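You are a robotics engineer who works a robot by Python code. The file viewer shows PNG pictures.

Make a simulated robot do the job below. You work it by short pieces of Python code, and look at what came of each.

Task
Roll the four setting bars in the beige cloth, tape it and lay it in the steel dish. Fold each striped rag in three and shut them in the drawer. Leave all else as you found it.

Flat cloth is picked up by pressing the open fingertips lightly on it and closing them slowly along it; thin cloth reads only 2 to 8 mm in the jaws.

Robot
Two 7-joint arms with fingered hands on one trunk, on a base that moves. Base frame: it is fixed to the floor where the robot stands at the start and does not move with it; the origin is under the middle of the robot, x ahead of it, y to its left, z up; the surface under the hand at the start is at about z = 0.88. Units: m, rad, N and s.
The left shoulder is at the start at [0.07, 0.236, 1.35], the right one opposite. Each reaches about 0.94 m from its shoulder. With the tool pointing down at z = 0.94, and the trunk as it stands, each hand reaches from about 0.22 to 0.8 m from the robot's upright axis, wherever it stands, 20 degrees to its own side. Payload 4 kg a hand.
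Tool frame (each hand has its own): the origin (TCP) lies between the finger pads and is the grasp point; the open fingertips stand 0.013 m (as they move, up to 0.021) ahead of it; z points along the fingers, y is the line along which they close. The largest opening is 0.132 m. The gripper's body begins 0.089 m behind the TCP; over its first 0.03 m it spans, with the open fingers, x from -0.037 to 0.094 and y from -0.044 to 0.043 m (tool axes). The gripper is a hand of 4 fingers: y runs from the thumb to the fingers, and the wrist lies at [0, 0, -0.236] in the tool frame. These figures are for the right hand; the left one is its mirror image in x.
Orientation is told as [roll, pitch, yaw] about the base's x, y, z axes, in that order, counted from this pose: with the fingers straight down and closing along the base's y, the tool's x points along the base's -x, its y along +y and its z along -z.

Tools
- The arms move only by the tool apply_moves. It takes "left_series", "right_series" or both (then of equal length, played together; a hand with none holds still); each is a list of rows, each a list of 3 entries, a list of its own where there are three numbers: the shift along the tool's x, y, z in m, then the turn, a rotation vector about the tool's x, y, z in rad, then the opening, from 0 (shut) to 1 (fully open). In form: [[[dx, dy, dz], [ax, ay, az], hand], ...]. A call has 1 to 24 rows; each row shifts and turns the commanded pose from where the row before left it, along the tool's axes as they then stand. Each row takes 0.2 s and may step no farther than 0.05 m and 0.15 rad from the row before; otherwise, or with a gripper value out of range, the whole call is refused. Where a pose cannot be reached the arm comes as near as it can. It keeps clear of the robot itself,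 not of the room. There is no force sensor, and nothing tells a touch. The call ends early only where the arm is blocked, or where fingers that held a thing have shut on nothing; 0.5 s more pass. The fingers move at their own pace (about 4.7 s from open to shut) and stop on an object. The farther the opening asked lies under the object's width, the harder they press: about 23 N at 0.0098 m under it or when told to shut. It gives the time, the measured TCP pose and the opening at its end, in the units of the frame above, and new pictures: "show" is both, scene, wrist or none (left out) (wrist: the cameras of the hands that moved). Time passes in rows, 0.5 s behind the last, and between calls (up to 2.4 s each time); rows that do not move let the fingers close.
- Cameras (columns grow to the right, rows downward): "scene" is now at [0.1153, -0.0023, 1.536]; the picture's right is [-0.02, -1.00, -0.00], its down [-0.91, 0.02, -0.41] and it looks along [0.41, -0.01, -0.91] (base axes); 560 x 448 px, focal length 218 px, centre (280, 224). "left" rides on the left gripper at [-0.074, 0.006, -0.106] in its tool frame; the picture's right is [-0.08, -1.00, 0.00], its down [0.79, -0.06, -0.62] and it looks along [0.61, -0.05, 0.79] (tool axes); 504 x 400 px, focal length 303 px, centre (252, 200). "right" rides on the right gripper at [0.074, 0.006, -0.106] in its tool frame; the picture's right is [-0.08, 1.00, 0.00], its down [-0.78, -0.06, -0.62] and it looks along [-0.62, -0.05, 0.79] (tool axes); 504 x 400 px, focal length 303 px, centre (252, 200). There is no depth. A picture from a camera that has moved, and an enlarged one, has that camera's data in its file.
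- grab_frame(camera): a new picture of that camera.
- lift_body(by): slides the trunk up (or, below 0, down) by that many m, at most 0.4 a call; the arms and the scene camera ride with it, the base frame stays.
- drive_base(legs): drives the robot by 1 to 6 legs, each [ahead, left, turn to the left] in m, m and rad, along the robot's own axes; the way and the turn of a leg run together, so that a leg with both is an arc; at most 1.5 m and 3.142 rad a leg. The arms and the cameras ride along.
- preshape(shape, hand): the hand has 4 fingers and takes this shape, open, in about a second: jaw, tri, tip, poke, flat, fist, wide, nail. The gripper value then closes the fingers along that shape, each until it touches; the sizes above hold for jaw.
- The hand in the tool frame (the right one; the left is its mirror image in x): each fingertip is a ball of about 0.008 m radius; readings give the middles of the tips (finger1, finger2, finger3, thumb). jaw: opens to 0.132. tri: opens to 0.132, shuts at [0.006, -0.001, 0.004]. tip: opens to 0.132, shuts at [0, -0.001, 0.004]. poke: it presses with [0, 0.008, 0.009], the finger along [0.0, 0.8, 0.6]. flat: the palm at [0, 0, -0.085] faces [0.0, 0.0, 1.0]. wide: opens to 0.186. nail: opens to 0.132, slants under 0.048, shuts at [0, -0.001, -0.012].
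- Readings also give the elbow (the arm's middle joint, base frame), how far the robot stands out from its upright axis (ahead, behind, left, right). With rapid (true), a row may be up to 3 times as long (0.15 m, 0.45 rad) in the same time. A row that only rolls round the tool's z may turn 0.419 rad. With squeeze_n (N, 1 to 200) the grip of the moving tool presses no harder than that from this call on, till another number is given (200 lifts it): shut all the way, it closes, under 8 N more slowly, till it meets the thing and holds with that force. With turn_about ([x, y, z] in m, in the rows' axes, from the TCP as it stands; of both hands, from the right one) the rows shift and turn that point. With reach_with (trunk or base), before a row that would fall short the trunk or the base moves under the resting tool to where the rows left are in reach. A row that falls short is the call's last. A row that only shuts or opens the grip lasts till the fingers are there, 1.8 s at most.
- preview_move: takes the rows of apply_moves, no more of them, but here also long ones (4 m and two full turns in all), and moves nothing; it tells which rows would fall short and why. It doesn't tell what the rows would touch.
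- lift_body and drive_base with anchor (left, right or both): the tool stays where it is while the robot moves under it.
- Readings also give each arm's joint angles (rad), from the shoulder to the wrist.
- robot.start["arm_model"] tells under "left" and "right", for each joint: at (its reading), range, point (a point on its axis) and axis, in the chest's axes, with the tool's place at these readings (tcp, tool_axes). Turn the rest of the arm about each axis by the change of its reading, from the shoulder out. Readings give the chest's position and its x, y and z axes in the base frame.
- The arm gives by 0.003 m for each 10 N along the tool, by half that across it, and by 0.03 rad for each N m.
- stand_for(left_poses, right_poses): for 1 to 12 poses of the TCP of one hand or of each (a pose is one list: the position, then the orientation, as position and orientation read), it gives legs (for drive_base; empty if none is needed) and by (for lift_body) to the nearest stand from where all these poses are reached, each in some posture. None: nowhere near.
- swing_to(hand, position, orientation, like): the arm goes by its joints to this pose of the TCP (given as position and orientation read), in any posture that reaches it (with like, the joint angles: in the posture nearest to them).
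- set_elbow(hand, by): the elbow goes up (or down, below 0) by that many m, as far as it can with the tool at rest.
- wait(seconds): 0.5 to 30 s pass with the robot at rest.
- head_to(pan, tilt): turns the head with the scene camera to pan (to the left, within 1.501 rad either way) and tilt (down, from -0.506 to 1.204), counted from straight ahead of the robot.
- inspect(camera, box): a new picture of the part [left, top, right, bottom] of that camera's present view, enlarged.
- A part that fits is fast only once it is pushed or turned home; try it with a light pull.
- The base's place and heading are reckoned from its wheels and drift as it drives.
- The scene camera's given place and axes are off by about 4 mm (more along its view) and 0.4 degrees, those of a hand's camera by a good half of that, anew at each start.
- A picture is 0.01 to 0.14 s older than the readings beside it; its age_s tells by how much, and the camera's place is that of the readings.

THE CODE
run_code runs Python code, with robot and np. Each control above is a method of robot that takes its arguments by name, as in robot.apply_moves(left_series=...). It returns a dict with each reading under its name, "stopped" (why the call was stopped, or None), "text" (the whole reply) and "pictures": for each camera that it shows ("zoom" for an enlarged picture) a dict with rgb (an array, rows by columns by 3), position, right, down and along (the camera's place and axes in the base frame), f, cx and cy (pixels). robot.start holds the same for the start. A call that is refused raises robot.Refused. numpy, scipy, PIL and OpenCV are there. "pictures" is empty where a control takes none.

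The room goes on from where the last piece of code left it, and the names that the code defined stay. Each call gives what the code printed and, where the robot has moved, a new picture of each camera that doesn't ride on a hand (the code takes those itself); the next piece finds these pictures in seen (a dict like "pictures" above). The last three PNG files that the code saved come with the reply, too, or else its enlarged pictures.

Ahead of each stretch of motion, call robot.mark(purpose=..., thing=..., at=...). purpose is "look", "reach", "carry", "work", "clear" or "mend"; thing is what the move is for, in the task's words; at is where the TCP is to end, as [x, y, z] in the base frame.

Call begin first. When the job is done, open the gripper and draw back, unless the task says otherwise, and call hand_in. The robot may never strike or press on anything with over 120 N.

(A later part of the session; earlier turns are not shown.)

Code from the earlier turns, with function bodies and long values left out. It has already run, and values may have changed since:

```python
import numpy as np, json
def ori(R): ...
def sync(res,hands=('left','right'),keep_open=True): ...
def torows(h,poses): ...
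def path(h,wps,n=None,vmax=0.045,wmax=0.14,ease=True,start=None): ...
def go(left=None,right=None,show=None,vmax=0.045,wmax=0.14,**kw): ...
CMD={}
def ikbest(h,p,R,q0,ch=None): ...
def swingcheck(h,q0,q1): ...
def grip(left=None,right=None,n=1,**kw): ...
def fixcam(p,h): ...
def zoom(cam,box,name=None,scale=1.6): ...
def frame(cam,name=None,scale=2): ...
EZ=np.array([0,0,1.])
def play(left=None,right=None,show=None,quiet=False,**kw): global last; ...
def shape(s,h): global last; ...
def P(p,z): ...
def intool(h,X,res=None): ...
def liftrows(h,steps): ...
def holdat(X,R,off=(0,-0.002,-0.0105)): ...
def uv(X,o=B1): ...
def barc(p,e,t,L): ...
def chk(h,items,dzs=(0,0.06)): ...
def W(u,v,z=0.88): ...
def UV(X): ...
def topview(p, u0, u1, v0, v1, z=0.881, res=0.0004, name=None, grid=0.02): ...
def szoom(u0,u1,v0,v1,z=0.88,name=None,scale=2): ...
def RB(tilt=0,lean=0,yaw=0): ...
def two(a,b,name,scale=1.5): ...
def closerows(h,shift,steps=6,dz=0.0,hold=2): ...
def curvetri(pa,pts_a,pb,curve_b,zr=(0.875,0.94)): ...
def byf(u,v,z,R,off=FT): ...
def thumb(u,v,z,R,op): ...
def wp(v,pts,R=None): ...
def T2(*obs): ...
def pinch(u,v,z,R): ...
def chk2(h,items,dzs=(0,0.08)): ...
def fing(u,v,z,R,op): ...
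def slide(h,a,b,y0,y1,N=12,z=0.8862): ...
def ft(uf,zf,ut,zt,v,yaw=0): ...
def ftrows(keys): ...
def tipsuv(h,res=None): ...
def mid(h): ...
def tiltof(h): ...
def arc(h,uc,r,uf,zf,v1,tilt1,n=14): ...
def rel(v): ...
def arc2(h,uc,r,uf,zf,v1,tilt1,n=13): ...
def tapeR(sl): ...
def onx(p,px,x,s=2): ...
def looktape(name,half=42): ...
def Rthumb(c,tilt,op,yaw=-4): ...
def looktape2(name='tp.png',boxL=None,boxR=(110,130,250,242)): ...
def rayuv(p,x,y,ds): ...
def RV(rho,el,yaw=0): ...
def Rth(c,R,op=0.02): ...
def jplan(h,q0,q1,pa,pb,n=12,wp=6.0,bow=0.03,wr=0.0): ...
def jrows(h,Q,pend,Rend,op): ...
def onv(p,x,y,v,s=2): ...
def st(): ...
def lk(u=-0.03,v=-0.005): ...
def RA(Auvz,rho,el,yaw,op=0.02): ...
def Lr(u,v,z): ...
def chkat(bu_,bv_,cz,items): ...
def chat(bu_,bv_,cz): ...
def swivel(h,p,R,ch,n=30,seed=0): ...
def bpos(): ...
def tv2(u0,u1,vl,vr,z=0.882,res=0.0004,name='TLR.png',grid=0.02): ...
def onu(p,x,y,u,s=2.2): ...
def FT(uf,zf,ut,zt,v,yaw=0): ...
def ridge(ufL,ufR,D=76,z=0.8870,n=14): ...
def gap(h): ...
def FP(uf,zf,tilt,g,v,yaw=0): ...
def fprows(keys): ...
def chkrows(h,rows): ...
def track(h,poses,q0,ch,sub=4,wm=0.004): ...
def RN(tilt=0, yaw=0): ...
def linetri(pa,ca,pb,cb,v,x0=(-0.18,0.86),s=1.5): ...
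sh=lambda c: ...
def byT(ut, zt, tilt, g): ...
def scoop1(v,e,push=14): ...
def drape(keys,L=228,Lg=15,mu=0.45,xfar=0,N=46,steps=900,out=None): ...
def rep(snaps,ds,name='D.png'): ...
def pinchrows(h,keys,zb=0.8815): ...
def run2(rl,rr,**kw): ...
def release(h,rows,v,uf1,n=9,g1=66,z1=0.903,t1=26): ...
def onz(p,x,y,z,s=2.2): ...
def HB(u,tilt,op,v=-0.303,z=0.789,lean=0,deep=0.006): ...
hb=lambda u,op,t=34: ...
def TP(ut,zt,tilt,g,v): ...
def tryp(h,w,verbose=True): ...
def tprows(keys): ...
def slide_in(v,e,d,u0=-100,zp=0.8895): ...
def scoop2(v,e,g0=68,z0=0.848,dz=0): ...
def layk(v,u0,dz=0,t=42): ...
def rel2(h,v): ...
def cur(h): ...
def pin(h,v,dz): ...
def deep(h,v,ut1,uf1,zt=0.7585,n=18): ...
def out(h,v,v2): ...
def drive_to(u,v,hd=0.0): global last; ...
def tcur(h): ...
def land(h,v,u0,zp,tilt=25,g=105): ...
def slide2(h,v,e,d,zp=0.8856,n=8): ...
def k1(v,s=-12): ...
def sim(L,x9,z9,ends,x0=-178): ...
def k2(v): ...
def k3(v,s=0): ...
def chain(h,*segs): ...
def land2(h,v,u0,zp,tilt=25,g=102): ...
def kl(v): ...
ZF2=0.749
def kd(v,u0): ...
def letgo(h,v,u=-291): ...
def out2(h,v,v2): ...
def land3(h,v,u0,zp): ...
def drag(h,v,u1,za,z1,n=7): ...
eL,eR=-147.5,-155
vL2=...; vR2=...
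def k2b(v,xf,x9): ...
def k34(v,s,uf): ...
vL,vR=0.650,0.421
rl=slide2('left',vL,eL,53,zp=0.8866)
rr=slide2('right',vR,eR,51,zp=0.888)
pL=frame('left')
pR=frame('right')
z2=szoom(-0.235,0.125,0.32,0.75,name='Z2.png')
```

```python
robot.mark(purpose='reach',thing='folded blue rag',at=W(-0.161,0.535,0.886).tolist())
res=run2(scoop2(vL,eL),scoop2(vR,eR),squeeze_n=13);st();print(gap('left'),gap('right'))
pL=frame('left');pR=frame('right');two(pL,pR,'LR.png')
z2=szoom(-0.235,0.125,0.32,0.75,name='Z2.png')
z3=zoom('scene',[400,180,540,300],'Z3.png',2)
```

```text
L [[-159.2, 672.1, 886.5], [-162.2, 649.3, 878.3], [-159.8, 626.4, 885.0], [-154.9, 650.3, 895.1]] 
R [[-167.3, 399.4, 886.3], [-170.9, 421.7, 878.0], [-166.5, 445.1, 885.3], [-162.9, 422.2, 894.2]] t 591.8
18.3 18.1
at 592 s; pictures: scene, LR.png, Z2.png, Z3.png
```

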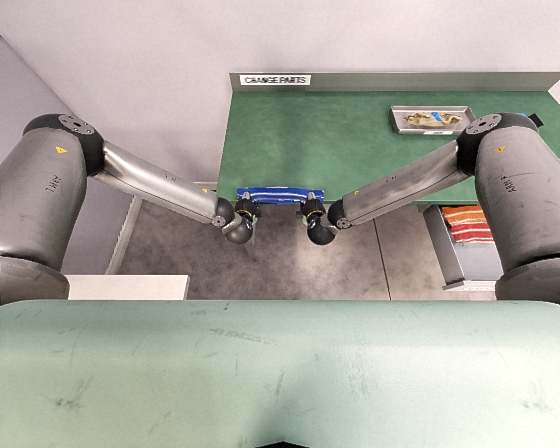

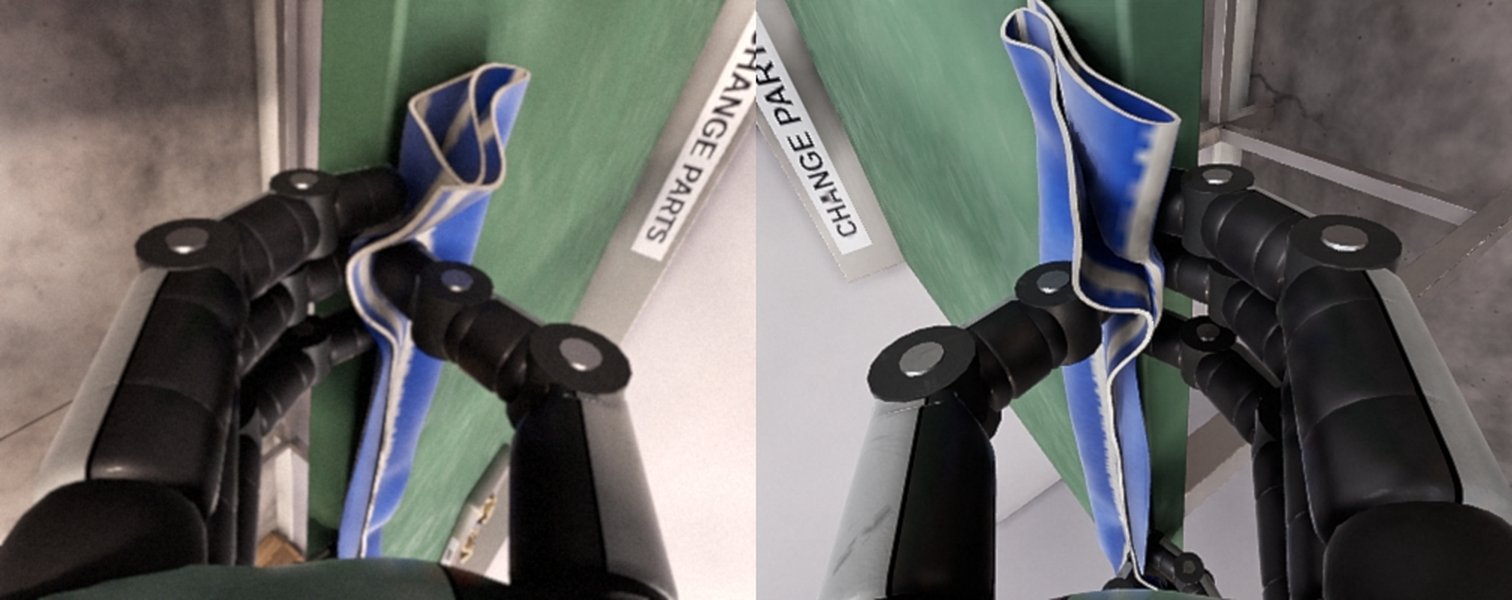

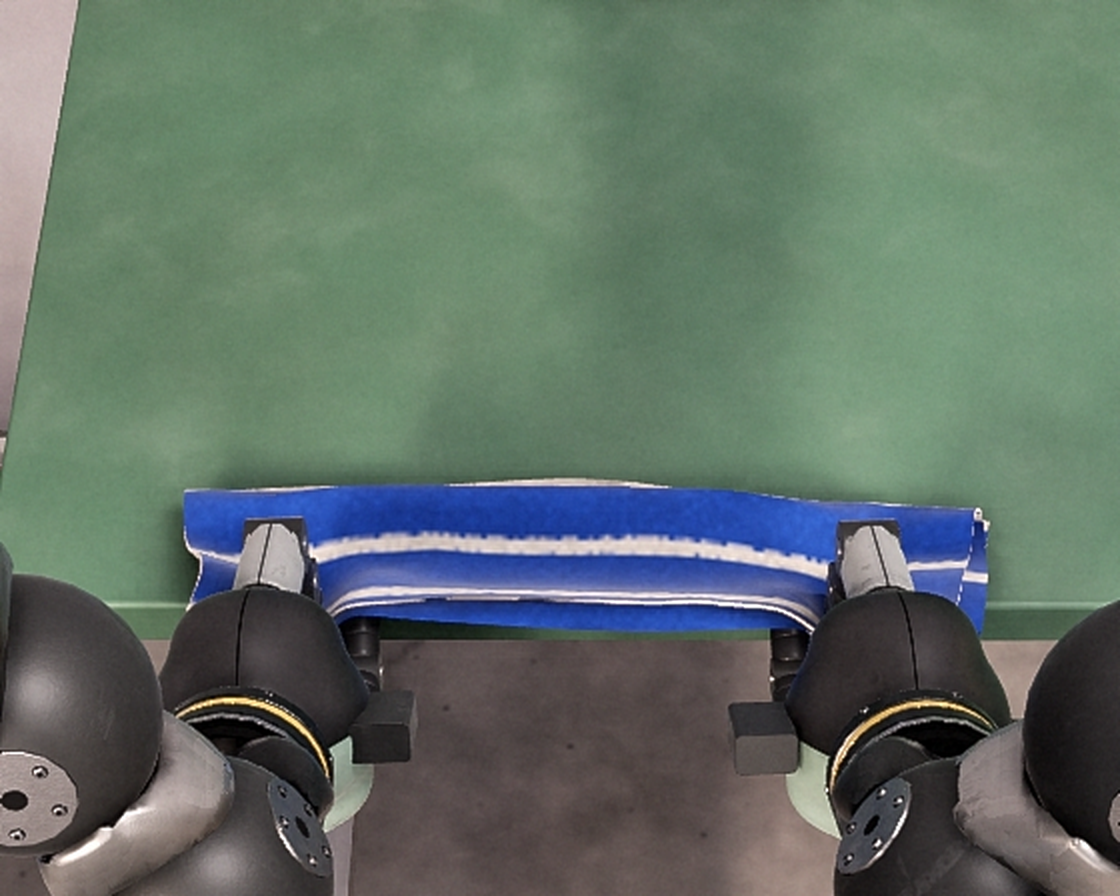

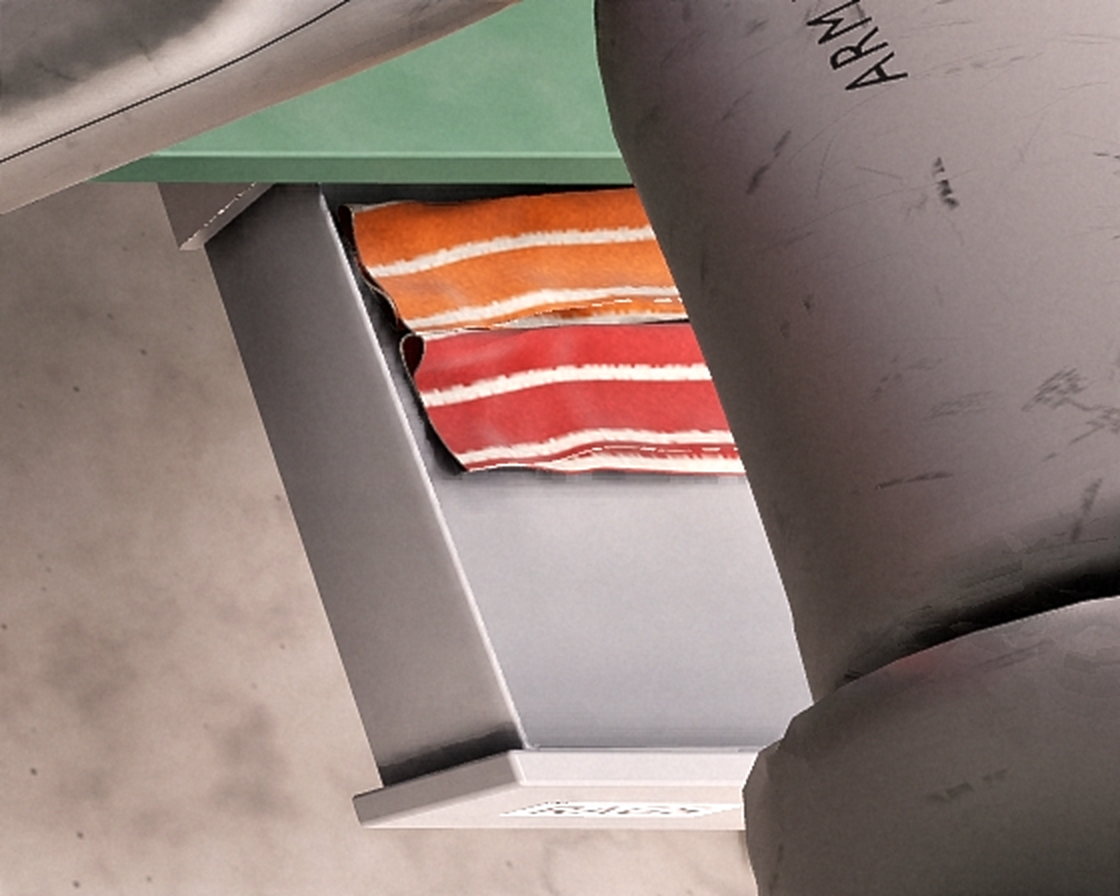

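```python
A_=onz(z3,467,470,0.753,2);print('red left end',A_,'edge',onz(z3,400,153,0.8795,2),'front',onz(z3,525,748,0.84,2))
robot.mark(purpose='carry',thing='folded blue rag',at=W(-0.375,-0.326,0.775).tolist())
def kl2(v,e): return [(3,e-20,26,50,v),(8,e-92,63,36,v)]
res=run2(pinchrows('left',kl2(vL-0.003,eL)),pinchrows('right',kl2(vR+0.003,eR)));print(gap('left'),gap('right'))
if res is not None and min(gap('left'),gap('right'))>15:
    o={h:CMD[h][2] for h in CMD}
    side=-(0.536-(A_[1]/1000-0.163))
    res=robot.drive_base(legs=[[-0.07,side,0.0]]);last=res;sync(res)
    CMD['left'][2]=0.0;CMD['right'][2]=0.0
    print(side,res.get('stopped'),bpos())
st();print(gap('left'),gap('right'))
pL=frame('left');pR=frame('right');two(pL,pR,'LR.png')
z=szoom(-0.52,-0.1,-0.62,-0.04,z=0.75,name='Z.png')
```

```text
red left end [-295.5 -185.7  753. ] edge [-172.5 -108.   879.5] front [-460.1  -81.4  840. ]
18.5 18.9
-0.8847 None (array([-0.8256, -0.3321]), np.float64(-3.33))
L [[-338.1, -217.8, 945.4], [-345.6, -241.1, 936.9], [-338.8, -263.7, 945.2], [-332.5, -241.3, 950.1]] 
R [[-353.3, -485.9, 944.6], [-357.9, -462.4, 936.2], [-351.2, -440.6, 945.1], [-346.1, -463.2, 951.0]] t 599.2
18.5 18.9
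at 599 s; pictures: scene, LR.png, Z.png
```

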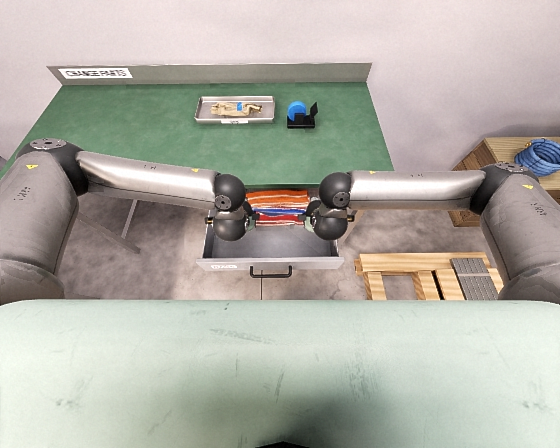

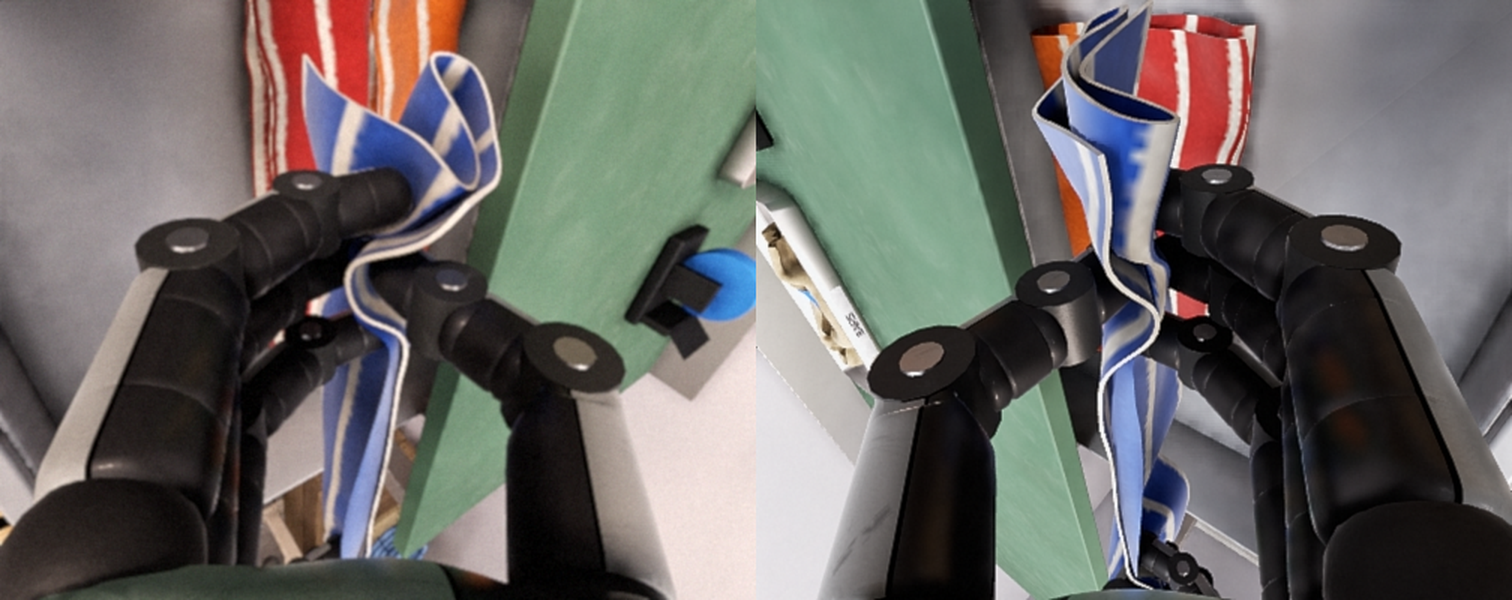

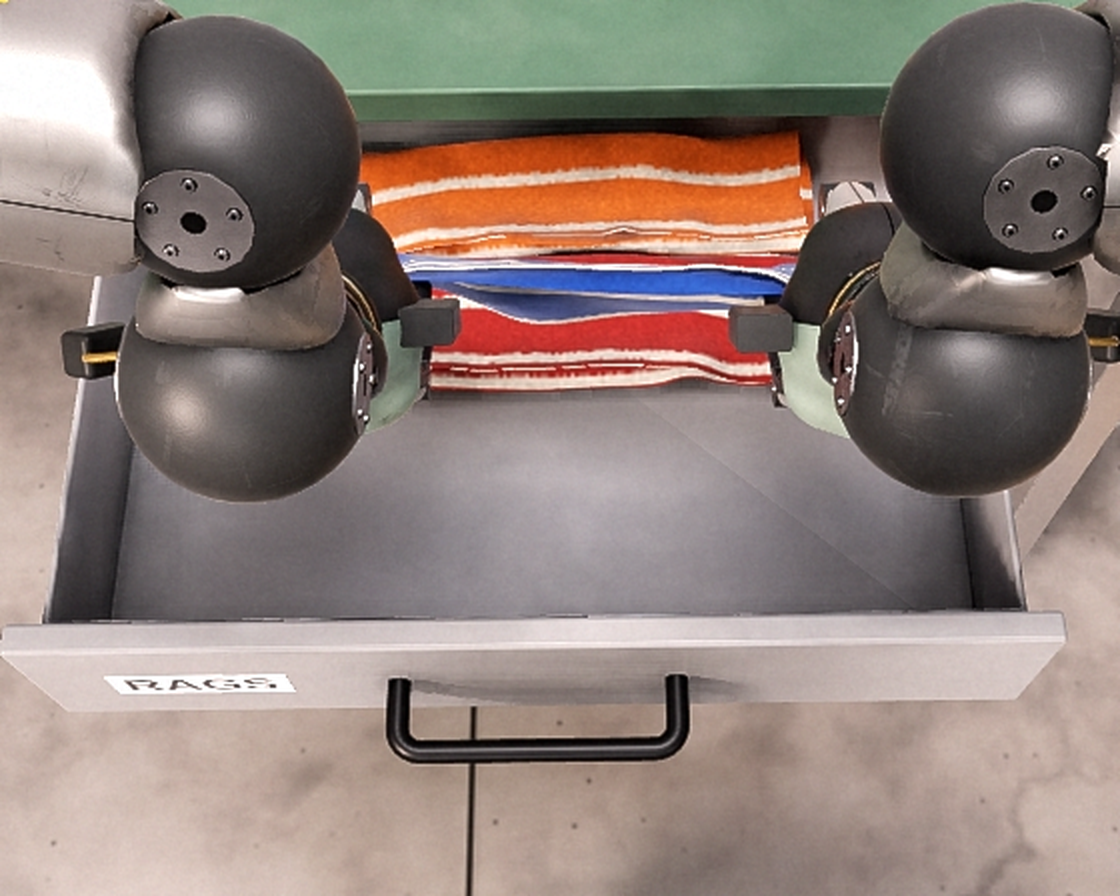

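```python
print('edge',onz(z,370,90,0.8795,2),onz(z,880,85,0.8795,2))
print('red near',[onz(z,x,y,0.753,2) for x,y in [(435,389),(560,390),(650,387),(765,386)]])
print('floor corners',onz(z,112,617,0.748,2),onz(z,971,607,0.748,2),onz(z,131,450,0.748,2),onz(z,963,500,0.748,2))
print('front top inner',onz(z,47,622,0.84,2),onz(z,1026,610,0.84,2),'panel',onz(z,5,627,0.85,2),onz(z,3,653,0.85,2),onz(z,1063,613,0.85,2),onz(z,1066,640,0.85,2))
print('handle',onz(z,410,750,0.785,2),onz(z,670,746,0.785,2))
print('L red',[onz(pL,x,y,0.753,1.5) for x,y in [(245,5),(249,100),(254,190)]])
print('R red',[onz(pR,x-756,y,0.753,1.5) for x,y in [(1256,25),(1252,100),(1244,160)]])
print(last['left_joint angles'],last['right_joint angles'],last['left_elbow'],last['right_elbow'])
```

```text
edge [-172.8 -242.9  879.5] [-185.9 -521.4  879.5]
red near [array([-293.8, -264.9,  753. ]), array([-298.8, -337.8,  753. ]), array([-300. , -390.3,  753. ]), array([-303.3, -457.5,  753. ])]
floor corners [-420.2  -86.6  748. ] [-442.4 -556.7  748. ] [-320.2  -89.3  748. ] [-379.4 -562.7  748. ]
front top inner [-452.6  -83.5  840. ] [-474.8 -558.7  840. ] panel [-457.3  -67.2  850. ] [-470.2  -67.7  850. ] [-480.5 -573.2  850. ] [-493.8 -572.   850. ]
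handle [-511.8 -253.   785. ] [-517.5 -383.6  785. ]
L red [array([-290.3, -196. ,  753. ]), array([-294.5, -245. ,  753. ]), array([-298.6, -303.4,  753. ])]
R red [array([-299.8, -498.4,  753. ]), array([-299.7, -458.6,  753. ]), array([-296.3, -420.6,  753. ])]
[1.271, 0.522, -1.831, 2.126, -1.417, -1.068, 0.094] [1.115, 0.555, -1.637, 2.11, -1.443, -1.114, -0.096] [-0.1239, 0.0852, 1.28] [-0.0691, -0.6882, 1.2422]
at 599 s; pictures: none, as the robot has not moved
```

```python
vLd,vRd=-0.228,-0.450
def kd3(v,u0): return [(4,u0+2,112,31,v),(7,u0,66,26,v),(10,u0-17,43,20,v),(14,u0-42,27,14,v)]
robot.mark(purpose='carry',thing='folded blue rag',at=W(-0.376,-0.339,0.776).tolist())
res=run2(pinchrows('left',kd3(vLd,-329),zb=ZF2),pinchrows('right',kd3(vRd,-337),zb=ZF2));st();print(gap('left'),gap('right'))
pL=frame('left');pR=frame('right');two(pL,pR,'LR.png')
z=szoom(-0.5,-0.15,-0.58,-0.08,z=0.75,name='Z.png')
```

```text
L [[-369.9, -205.2, 778.1], [-379.7, -228.4, 770.1], [-370.5, -251.1, 777.6], [-365.4, -227.7, 779.8]] 
R [[-378.6, -473.5, 777.6], [-388.1, -450.1, 772.0], [-377.5, -427.7, 777.4], [-372.2, -450.6, 781.3]] t 602.4
17.4 18.5
at 604 s; pictures: scene, LR.png, Z.png
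```

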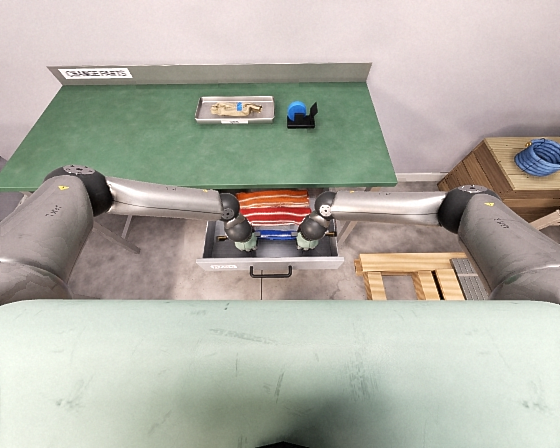

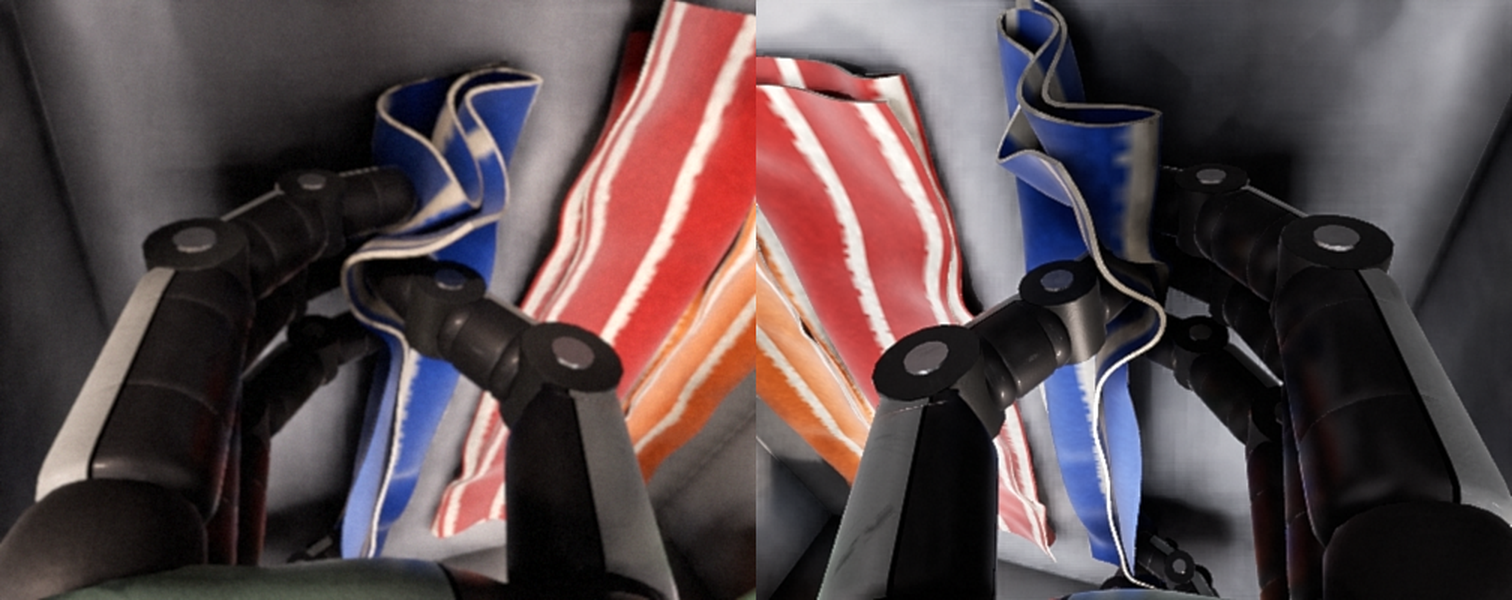

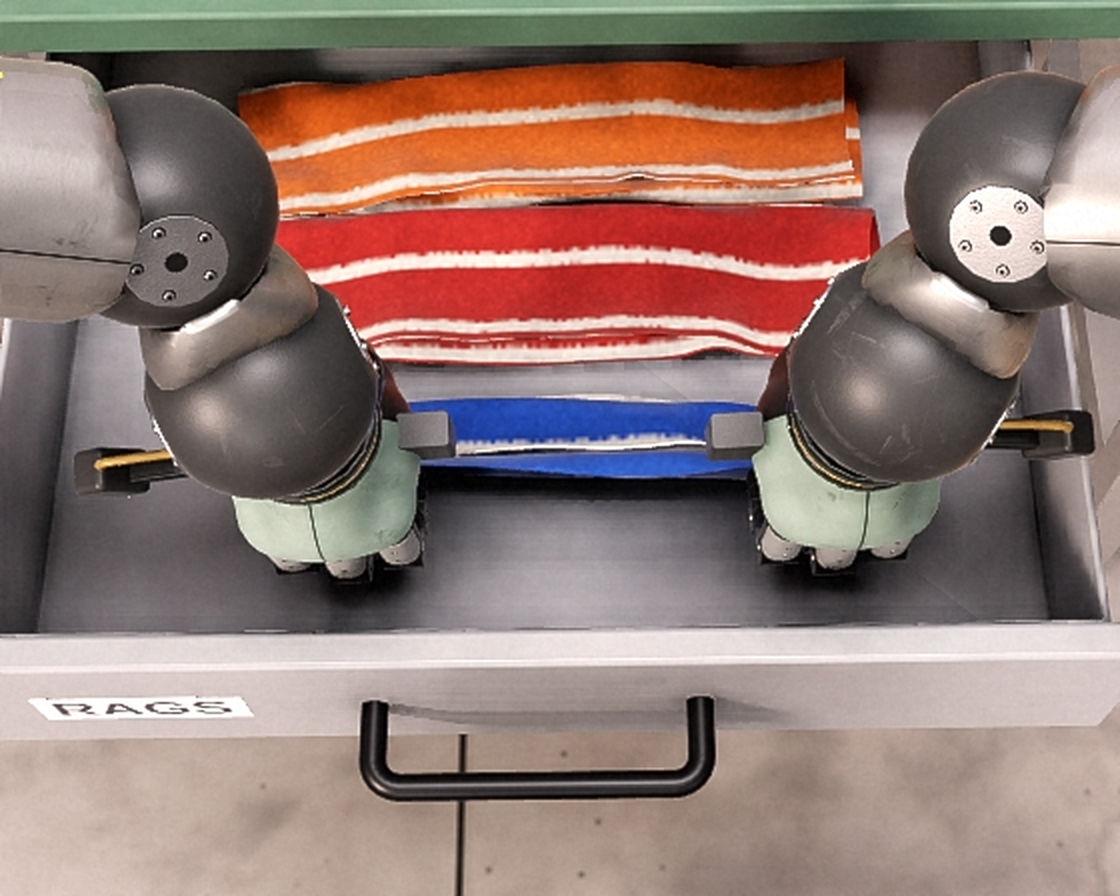

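```python
robot.mark(purpose='clear',thing='folded blue rag',at=W(-0.372,-0.339,0.765).tolist())
def letgo3(h,v,u):
    uf,zf,ut,zt,_=cur(h)
    return ftrows([(0,uf,zf,ut,zt,v,0),(3,u-3,0.766,u+28,0.776,v,0),(6,u-9,0.763,u+37,0.771,v,0),(9,u-15,0.763,u+39,0.7595,v,0),(13,u-24,0.765,u+46,0.7585,v,0)])
rl=letgo3('left',vLd,-380);rr=letgo3('right',vRd,-388)
print(np.round([np.linalg.norm(r[1]) for r in torows('left',rl)],3))
res=run2(rl,rr);st()
pL=frame('left');pR=frame('right');two(pL,pR,'LR.png')
z=szoom(-0.5,-0.15,-0.58,-0.08,z=0.75,name='Z.png')
```

```text
[0.054 0.005 0.022 0.036 0.043 0.052 0.087 0.099 0.048 0.006 0.007 0.006
 0.005]
L [[-404.2, -206.3, 766.1], [-403.6, -229.7, 766.1], [-404.6, -252.0, 765.9], [-333.4, -229.0, 761.2]] 
R [[-411.6, -472.8, 764.1], [-412.4, -449.8, 765.6], [-413.6, -427.1, 766.6], [-340.1, -450.2, 760.1]] t 607.0
at 607 s; pictures: scene, LR.png, Z.png
```

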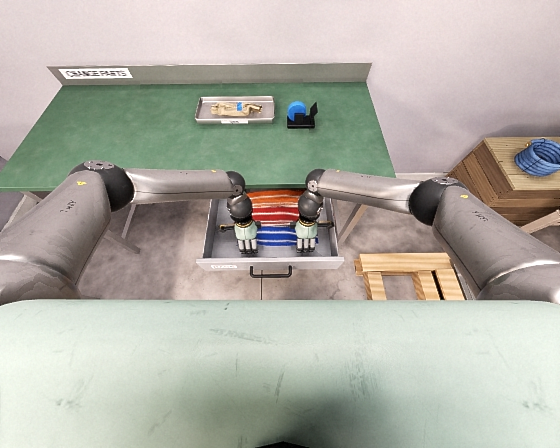

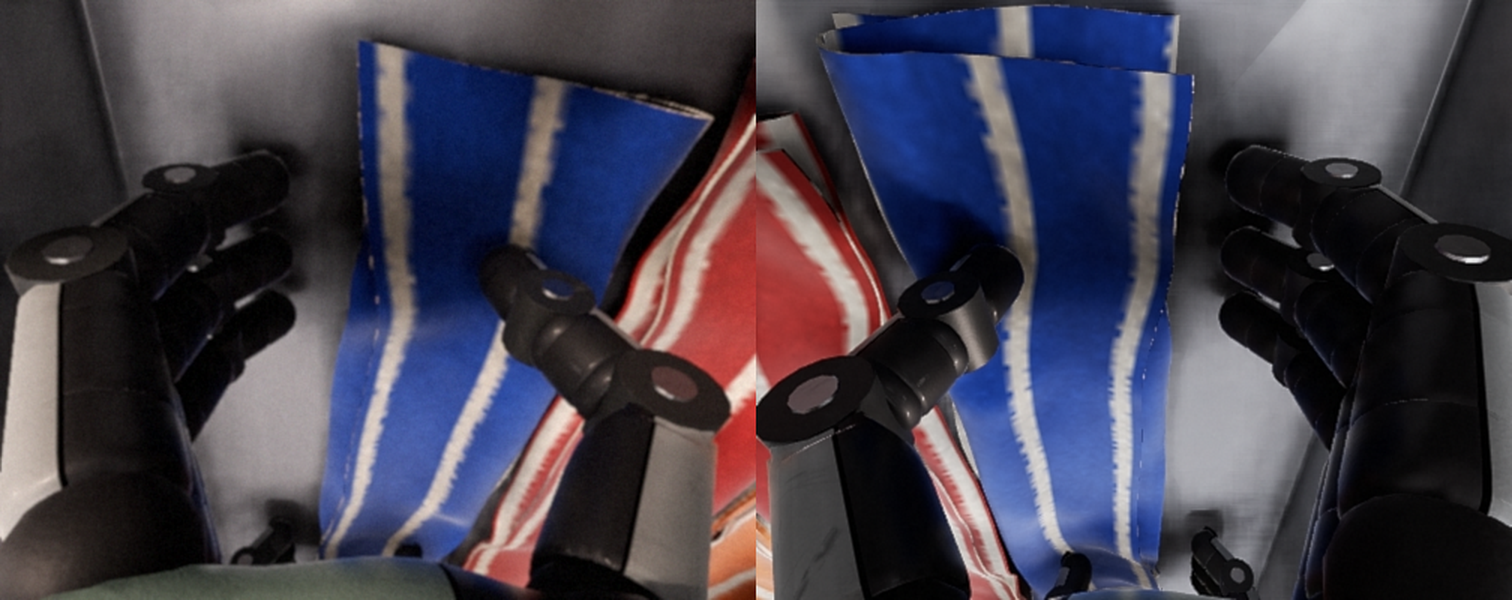

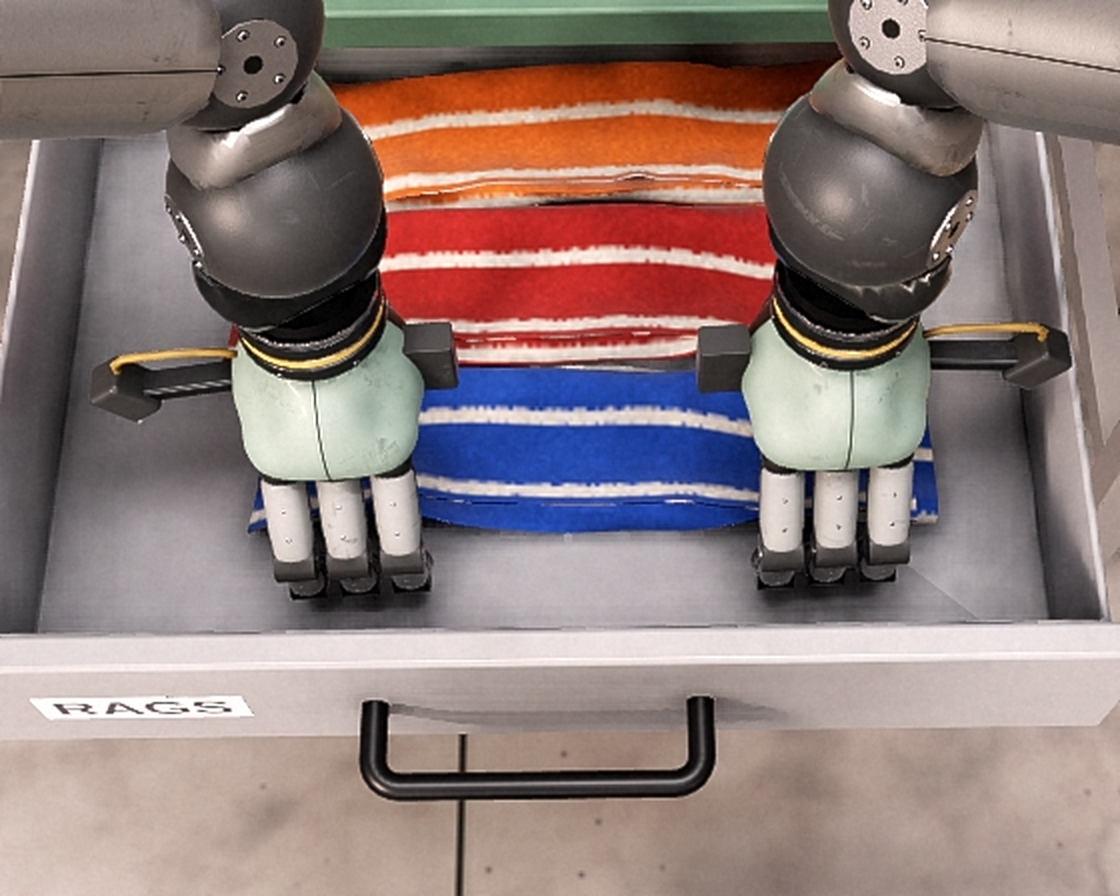

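```python
uf,zf,ut,zt,v0=cur('left')
up=FT(uf+8,0.90,ut+2,0.905,-0.222)
def pvw(h,w):
    rows=path(h,w);n=len(rows);idx=list(range(n)) if n<=24 else [int(round(x)) for x in np.linspace(0,n-1,24)]
    t=robot.preview_move(**{h+'_series':torows(h,[rows[i] for i in idx])})['text'];return n,t[:420]
for lean in (0,15,25):
  for vv in (-0.285,):
    a=HB(-0.513,34,0.025,v=vv,z=0.785,lean=lean,deep=0.005);pre=(a[0]-a[1]@np.array([0,0,0.045])+EZ*0.01,a[1],0.025)
    hi=(W(-0.50,vv+0.02,0.90),RB(22,lean),0.03)
    b=HB(-0.205,34,0.0,v=vv-0.0145,z=0.785,lean=lean,deep=0.005)
    print('handle',lean,vv,pvw('left',[up,hi,pre,a,b]))
for t0,t1 in ((35,50),(45,55),(55,60)):
    a=(W(-0.51,-0.185,0.775),RB(t0),0.0);hi=(W(-0.52,-0.185,0.89),RB(t0-10),0.02);b=(W(-0.19,-0.2,0.775),RB(t1),0.0)
    print('panel',t0,pvw('left',[up,hi,a,b]))
```

```text
handle 0 -0.285 (22, 'left hand would fall short: row 11 (row 11: joint 2, 3, 5 at its end (1 is at the shoulder); short by 0.029 m and 0.07 rad; another posture of the arm reaches the last pose; with reach_with the robot looks for a place from which the rows are in reach)\nleft fingertips at the last pose, as now bent (base frame): [[0.123, -0.185, 0.758], [0.127, -0.208, 0.758], [0.131, -0.23, 0.758], [0.186, -0.198, 0.801]]')
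handle 15 -0.285 (22, 'every row is in reach\nleft fingertips at the last pose, as now bent (base frame): [[0.127, -0.187, 0.753], [0.127, -0.21, 0.758], [0.128, -0.232, 0.763], [0.187, -0.2, 0.801]]')
handle 25 -0.285 (23, 'every row is in reach\nleft fingertips at the last pose, as now bent (base frame): [[0.129, -0.19, 0.751], [0.127, -0.212, 0.759], [0.125, -0.233, 0.767], [0.186, -0.201, 0.802]]')
panel 35 (25, 'left hand would fall short: row 15, 16, 17, 18, 19, 20, 21, 22, 23, 24 (row 15: joint 3 at its end (1 is at the shoulder); short by 0.012 m and 0.017 rad; another posture of the arm reaches the last pose; with reach_with the robot looks for a place from which the rows are in reach)\nleft fingertips at the last pose, as now bent (base frame): [[0.128, -0.083, 0.746], [0.131, -0.106, 0.746], [0.135, -0.129, 0.746], [0.1')
panel 45 (25, 'left hand would fall short: row 10, 11, 12, 13, 14, 15, 16, 17, 18, 19, 20, 21, 22, 23, 24 (row 10: joint 3, 5 at its end (1 is at the shoulder); short by 0.016 m and 0.07 rad; another posture of the arm reaches the last pose; with reach_with the robot looks for a place from which the rows are in reach)\nleft fingertips at the last pose, as now bent (base frame): [[0.131, -0.083, 0.745], [0.134, -0.105, 0.745], [0.138')
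panel 55 (27, 'left hand would fall short: row 10, 11, 12, 13, 14, 15, 16, 17, 18, 19, 20, 21, 22, 23, 24 (row 10: joint 3, 5 at its end (1 is at the shoulder); short by 0.026 m and 0.105 rad; another posture of the arm reaches the last pose; with reach_with the robot looks for a place from which the rows are in reach)\nleft fingertips at the last pose, as now bent (base frame): [[0.133, -0.082, 0.744], [0.137, -0.105, 0.744], [0.14')
at 607 s; pictures: scene
```

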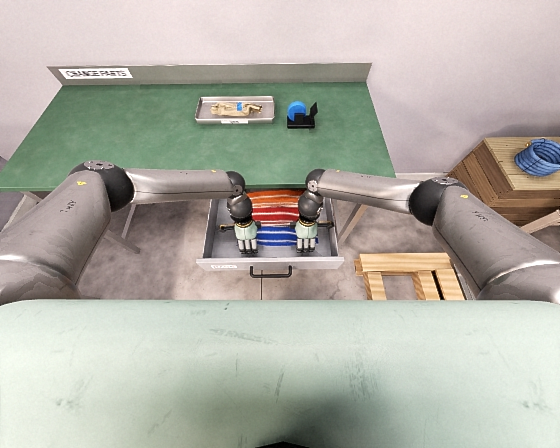

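```python
robot.mark(purpose='clear',thing='folded blue rag',at=W(-0.47,-0.265,0.905).tolist())
def up0(h,v):
    uf,zf,ut,zt,v0=cur(h);return FT(uf+5,zf+0.045,ut-2,zt+0.049,v)
ul=up0('left',vLd);ur=up0('right',vRd)
wl=[ul,(W(-0.385,-0.235,0.88),RB(6,5),0.045),(W(-0.47,-0.26,0.905),RB(18,13),0.028)]
wr=[ur,(W(-0.385,-0.465,0.89),RB(3,-3),0.056),(W(-0.41,-0.55,0.98),RB(10,-8),0.056)]
N=max(len(path('left',wl)),len(path('right',wr)))
res=run2(path('left',wl,n=N),path('right',wr,n=N));st()
z=szoom(-0.53,-0.08,-0.6,-0.06,z=0.75,name='Z.png')
pL=frame('left');pR=frame('right');two(pL,pR,'LR.png')
```

```text
L [[-489.4, -241.0, 889.1], [-490.4, -262.8, 894.8], [-492.1, -285.3, 899.2], [-447.8, -261.9, 909.1]] 
R [[-444.1, -573.7, 964.8], [-444.8, -549.8, 969.1], [-445.2, -527.8, 972.9], [-372.8, -550.3, 983.8]] t 609.5
at 610 s; pictures: scene, Z.png, LR.png
```

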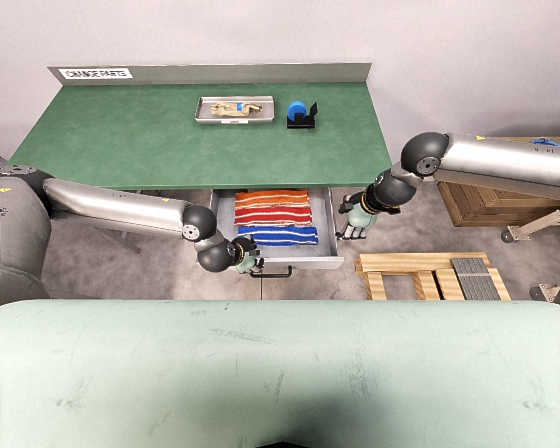

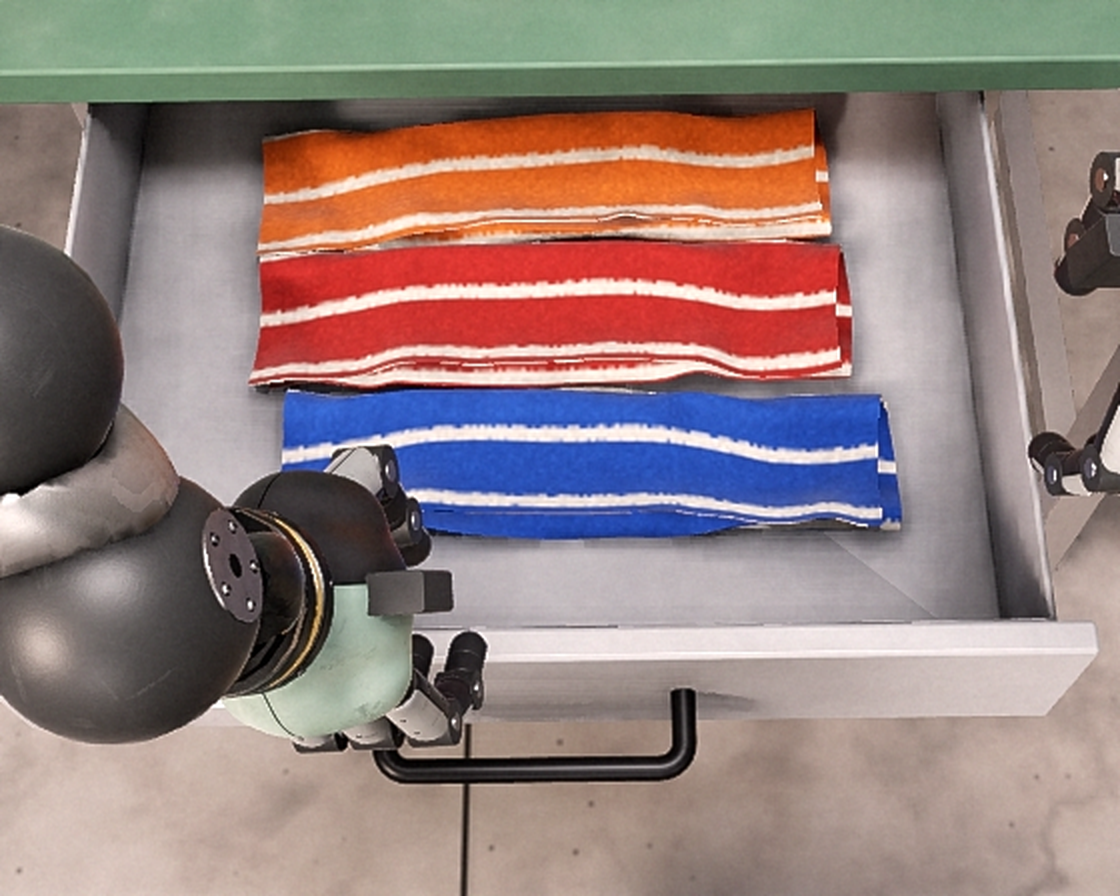

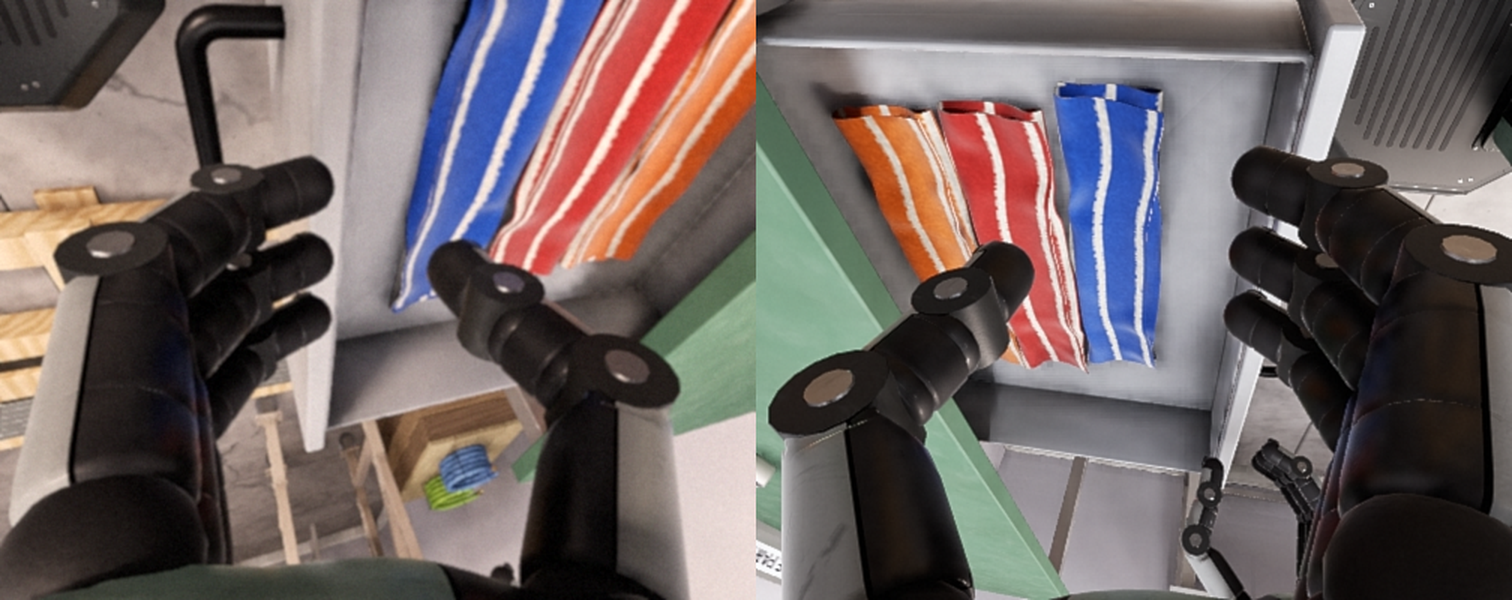

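```python
for nm,pts in (('orange',[((270,138),(259,254)),((540,114),(540,236)),((813,110),(830,235))]),('red',[((261,260),(249,384)),((540,242),(540,386)),((840,246),(852,376))]),('blue',[((560,390),(560,539)),((882,395),(900,529))])):
    print(nm,[round(float(np.linalg.norm(onz(z,*a,0.756,2)-onz(z,*b,0.753,2))),0) for a,b in pts])
for zz in (0.775,0.785,0.795):
    print(zz,'scene',onz(z,420,771,zz,2),onz(z,650,768,zz,2),'L',onz(pL,192,60,zz,1.5),onz(pL,210,160,zz,1.5),'post',onz(pL,240,21,zz,1.5),onz(pL,283,22,zz,1.5))
print('panel top outer edge',onz(pL,318,5,0.85,1.5),onz(pL,312,140,0.85,1.5),onz(pL,307,440,0.85,1.5),'scene',onz(z,500,660,0.85,2),onz(z,1095,652,0.85,2))
print('edge',onz(z,10,70,0.8795,2),onz(z,1110,58,0.8795,2))
```

```text
orange [78.0, 83.0, 85.0]
red [77.0, 90.0, 81.0]
blue [85.0, 77.0]
0.775 scene [-510.7 -262.3  775. ] [-515.8 -371.8  775. ] L [-514.9 -253.8  775. ] [-517.4 -303.   775. ] post [-492.6 -239.3  775. ] [-474.9 -240.2  775. ]
0.785 scene [-513.1 -263.3  785. ] [-518.2 -371.4  785. ] L [-514.4 -249.4  785. ] [-516.8 -296.4  785. ] post [-493.2 -235.6  785. ] [-476.3 -236.5  785. ]
0.795 scene [-515.5 -264.2  795. ] [-520.5 -371.   795. ] L [-513.9 -245.1  795. ] [-516.2 -289.8  795. ] post [-493.7 -232.   795. ] [-477.6 -232.8  795. ]
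panel top outer edge [-475.2 -208.5  850. ] [-478.4 -249.7  850. ] [-491.6 -508.   850. ] scene [-481.7 -305.6  850. ] [-493.9 -570.6  850. ]
edge [-165.1  -66.7  879.5] [-191.4 -629.2  879.5]
at 610 s; pictures: none, as the robot has not moved
```

```python
def HB2(u,v,tilt,op,lean,z=0.786,deep=0.005):
    R=RB(tilt,lean,-2.7);return (W(u,v,z)+R@np.array([0,0.001,deep]),R,op)
robot.mark(purpose='reach',thing='drawer handle',at=W(-0.514,-0.297,0.782).tolist())
a=HB2(-0.5175,-0.297,36,0.025,15);pre=(a[0]-a[1]@np.array([0,0,0.04])+EZ*0.012,a[1],0.025,2)
w=[(W(-0.535,-0.275,0.885),RB(28,15,-2),0.025),pre,(a[0],a[1],a[2],3)]
if tryp('left',w):
    res=go(left=w,quiet=True)
st()
z=szoom(-0.6,-0.3,-0.5,-0.14,z=0.78,name='Z.png')
pL=frame('left');pR=frame('right');two(pL,pR,'LR.png')
```

```text
8 every row is in reach
L [[-524.5, -279.0, 760.8], [-529.4, -300.4, 765.8], [-534.1, -322.3, 769.6], [-495.3, -301.3, 791.8]] 
R [[-444.6, -573.9, 964.9], [-445.3, -550.0, 969.2], [-445.8, -528.0, 973.0], [-373.4, -550.5, 983.9]] t 613.5
at 614 s; pictures: scene, Z.png, LR.png
```

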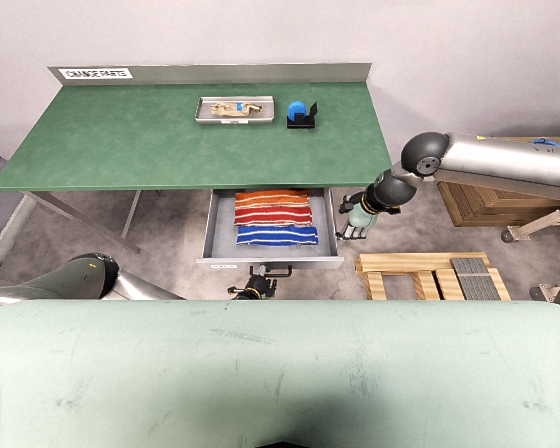

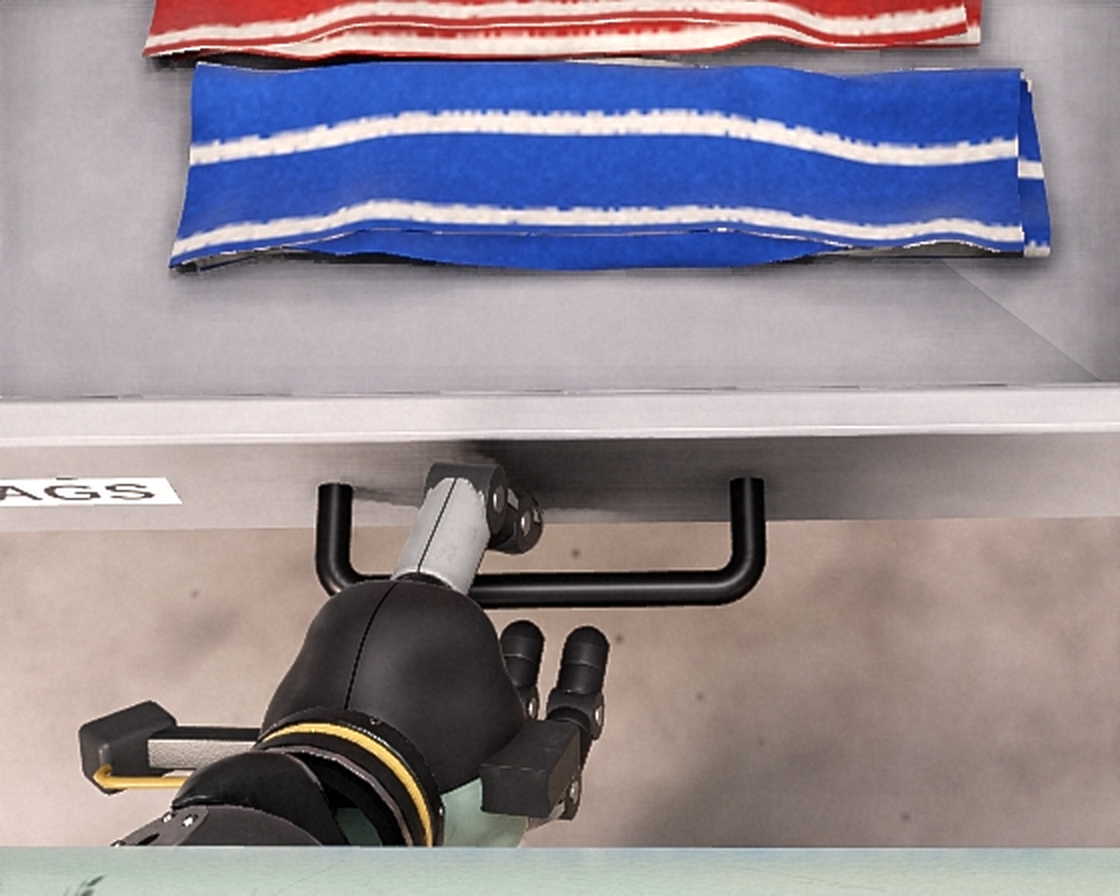

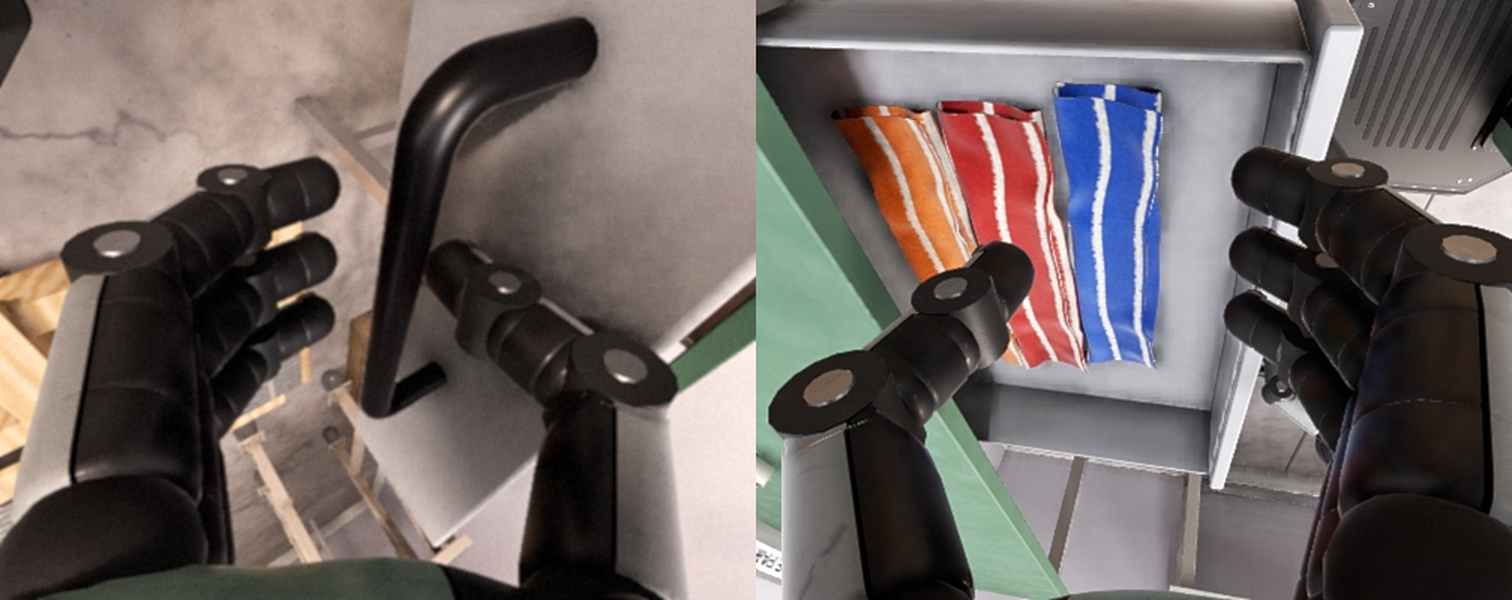

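```python
for zz in (0.78,0.785,0.79,0.795):
    print(zz,'scene',onz(z,520,590,zz,2),'L',onz(pL,417,190,zz,1.5),onz(pL,398,280,zz,1.5))
```

```text
0.78 scene [-513.9 -309.8  780. ] L [-503.9 -272.5  780. ] [-506.9 -308.4  780. ]
0.785 scene [-515.1 -310.   785. ] L [-508.5 -266.7  785. ] [-511.2 -300.   785. ]
0.79 scene [-516.3 -310.2  790. ] L [-513.1 -261.   790. ] [-515.6 -291.6  790. ]
0.795 scene [-517.5 -310.4  795. ] L [-517.7 -255.2  795. ] [-520.  -283.2  795. ]
at 614 s; pictures: none, as the robot has not moved
```

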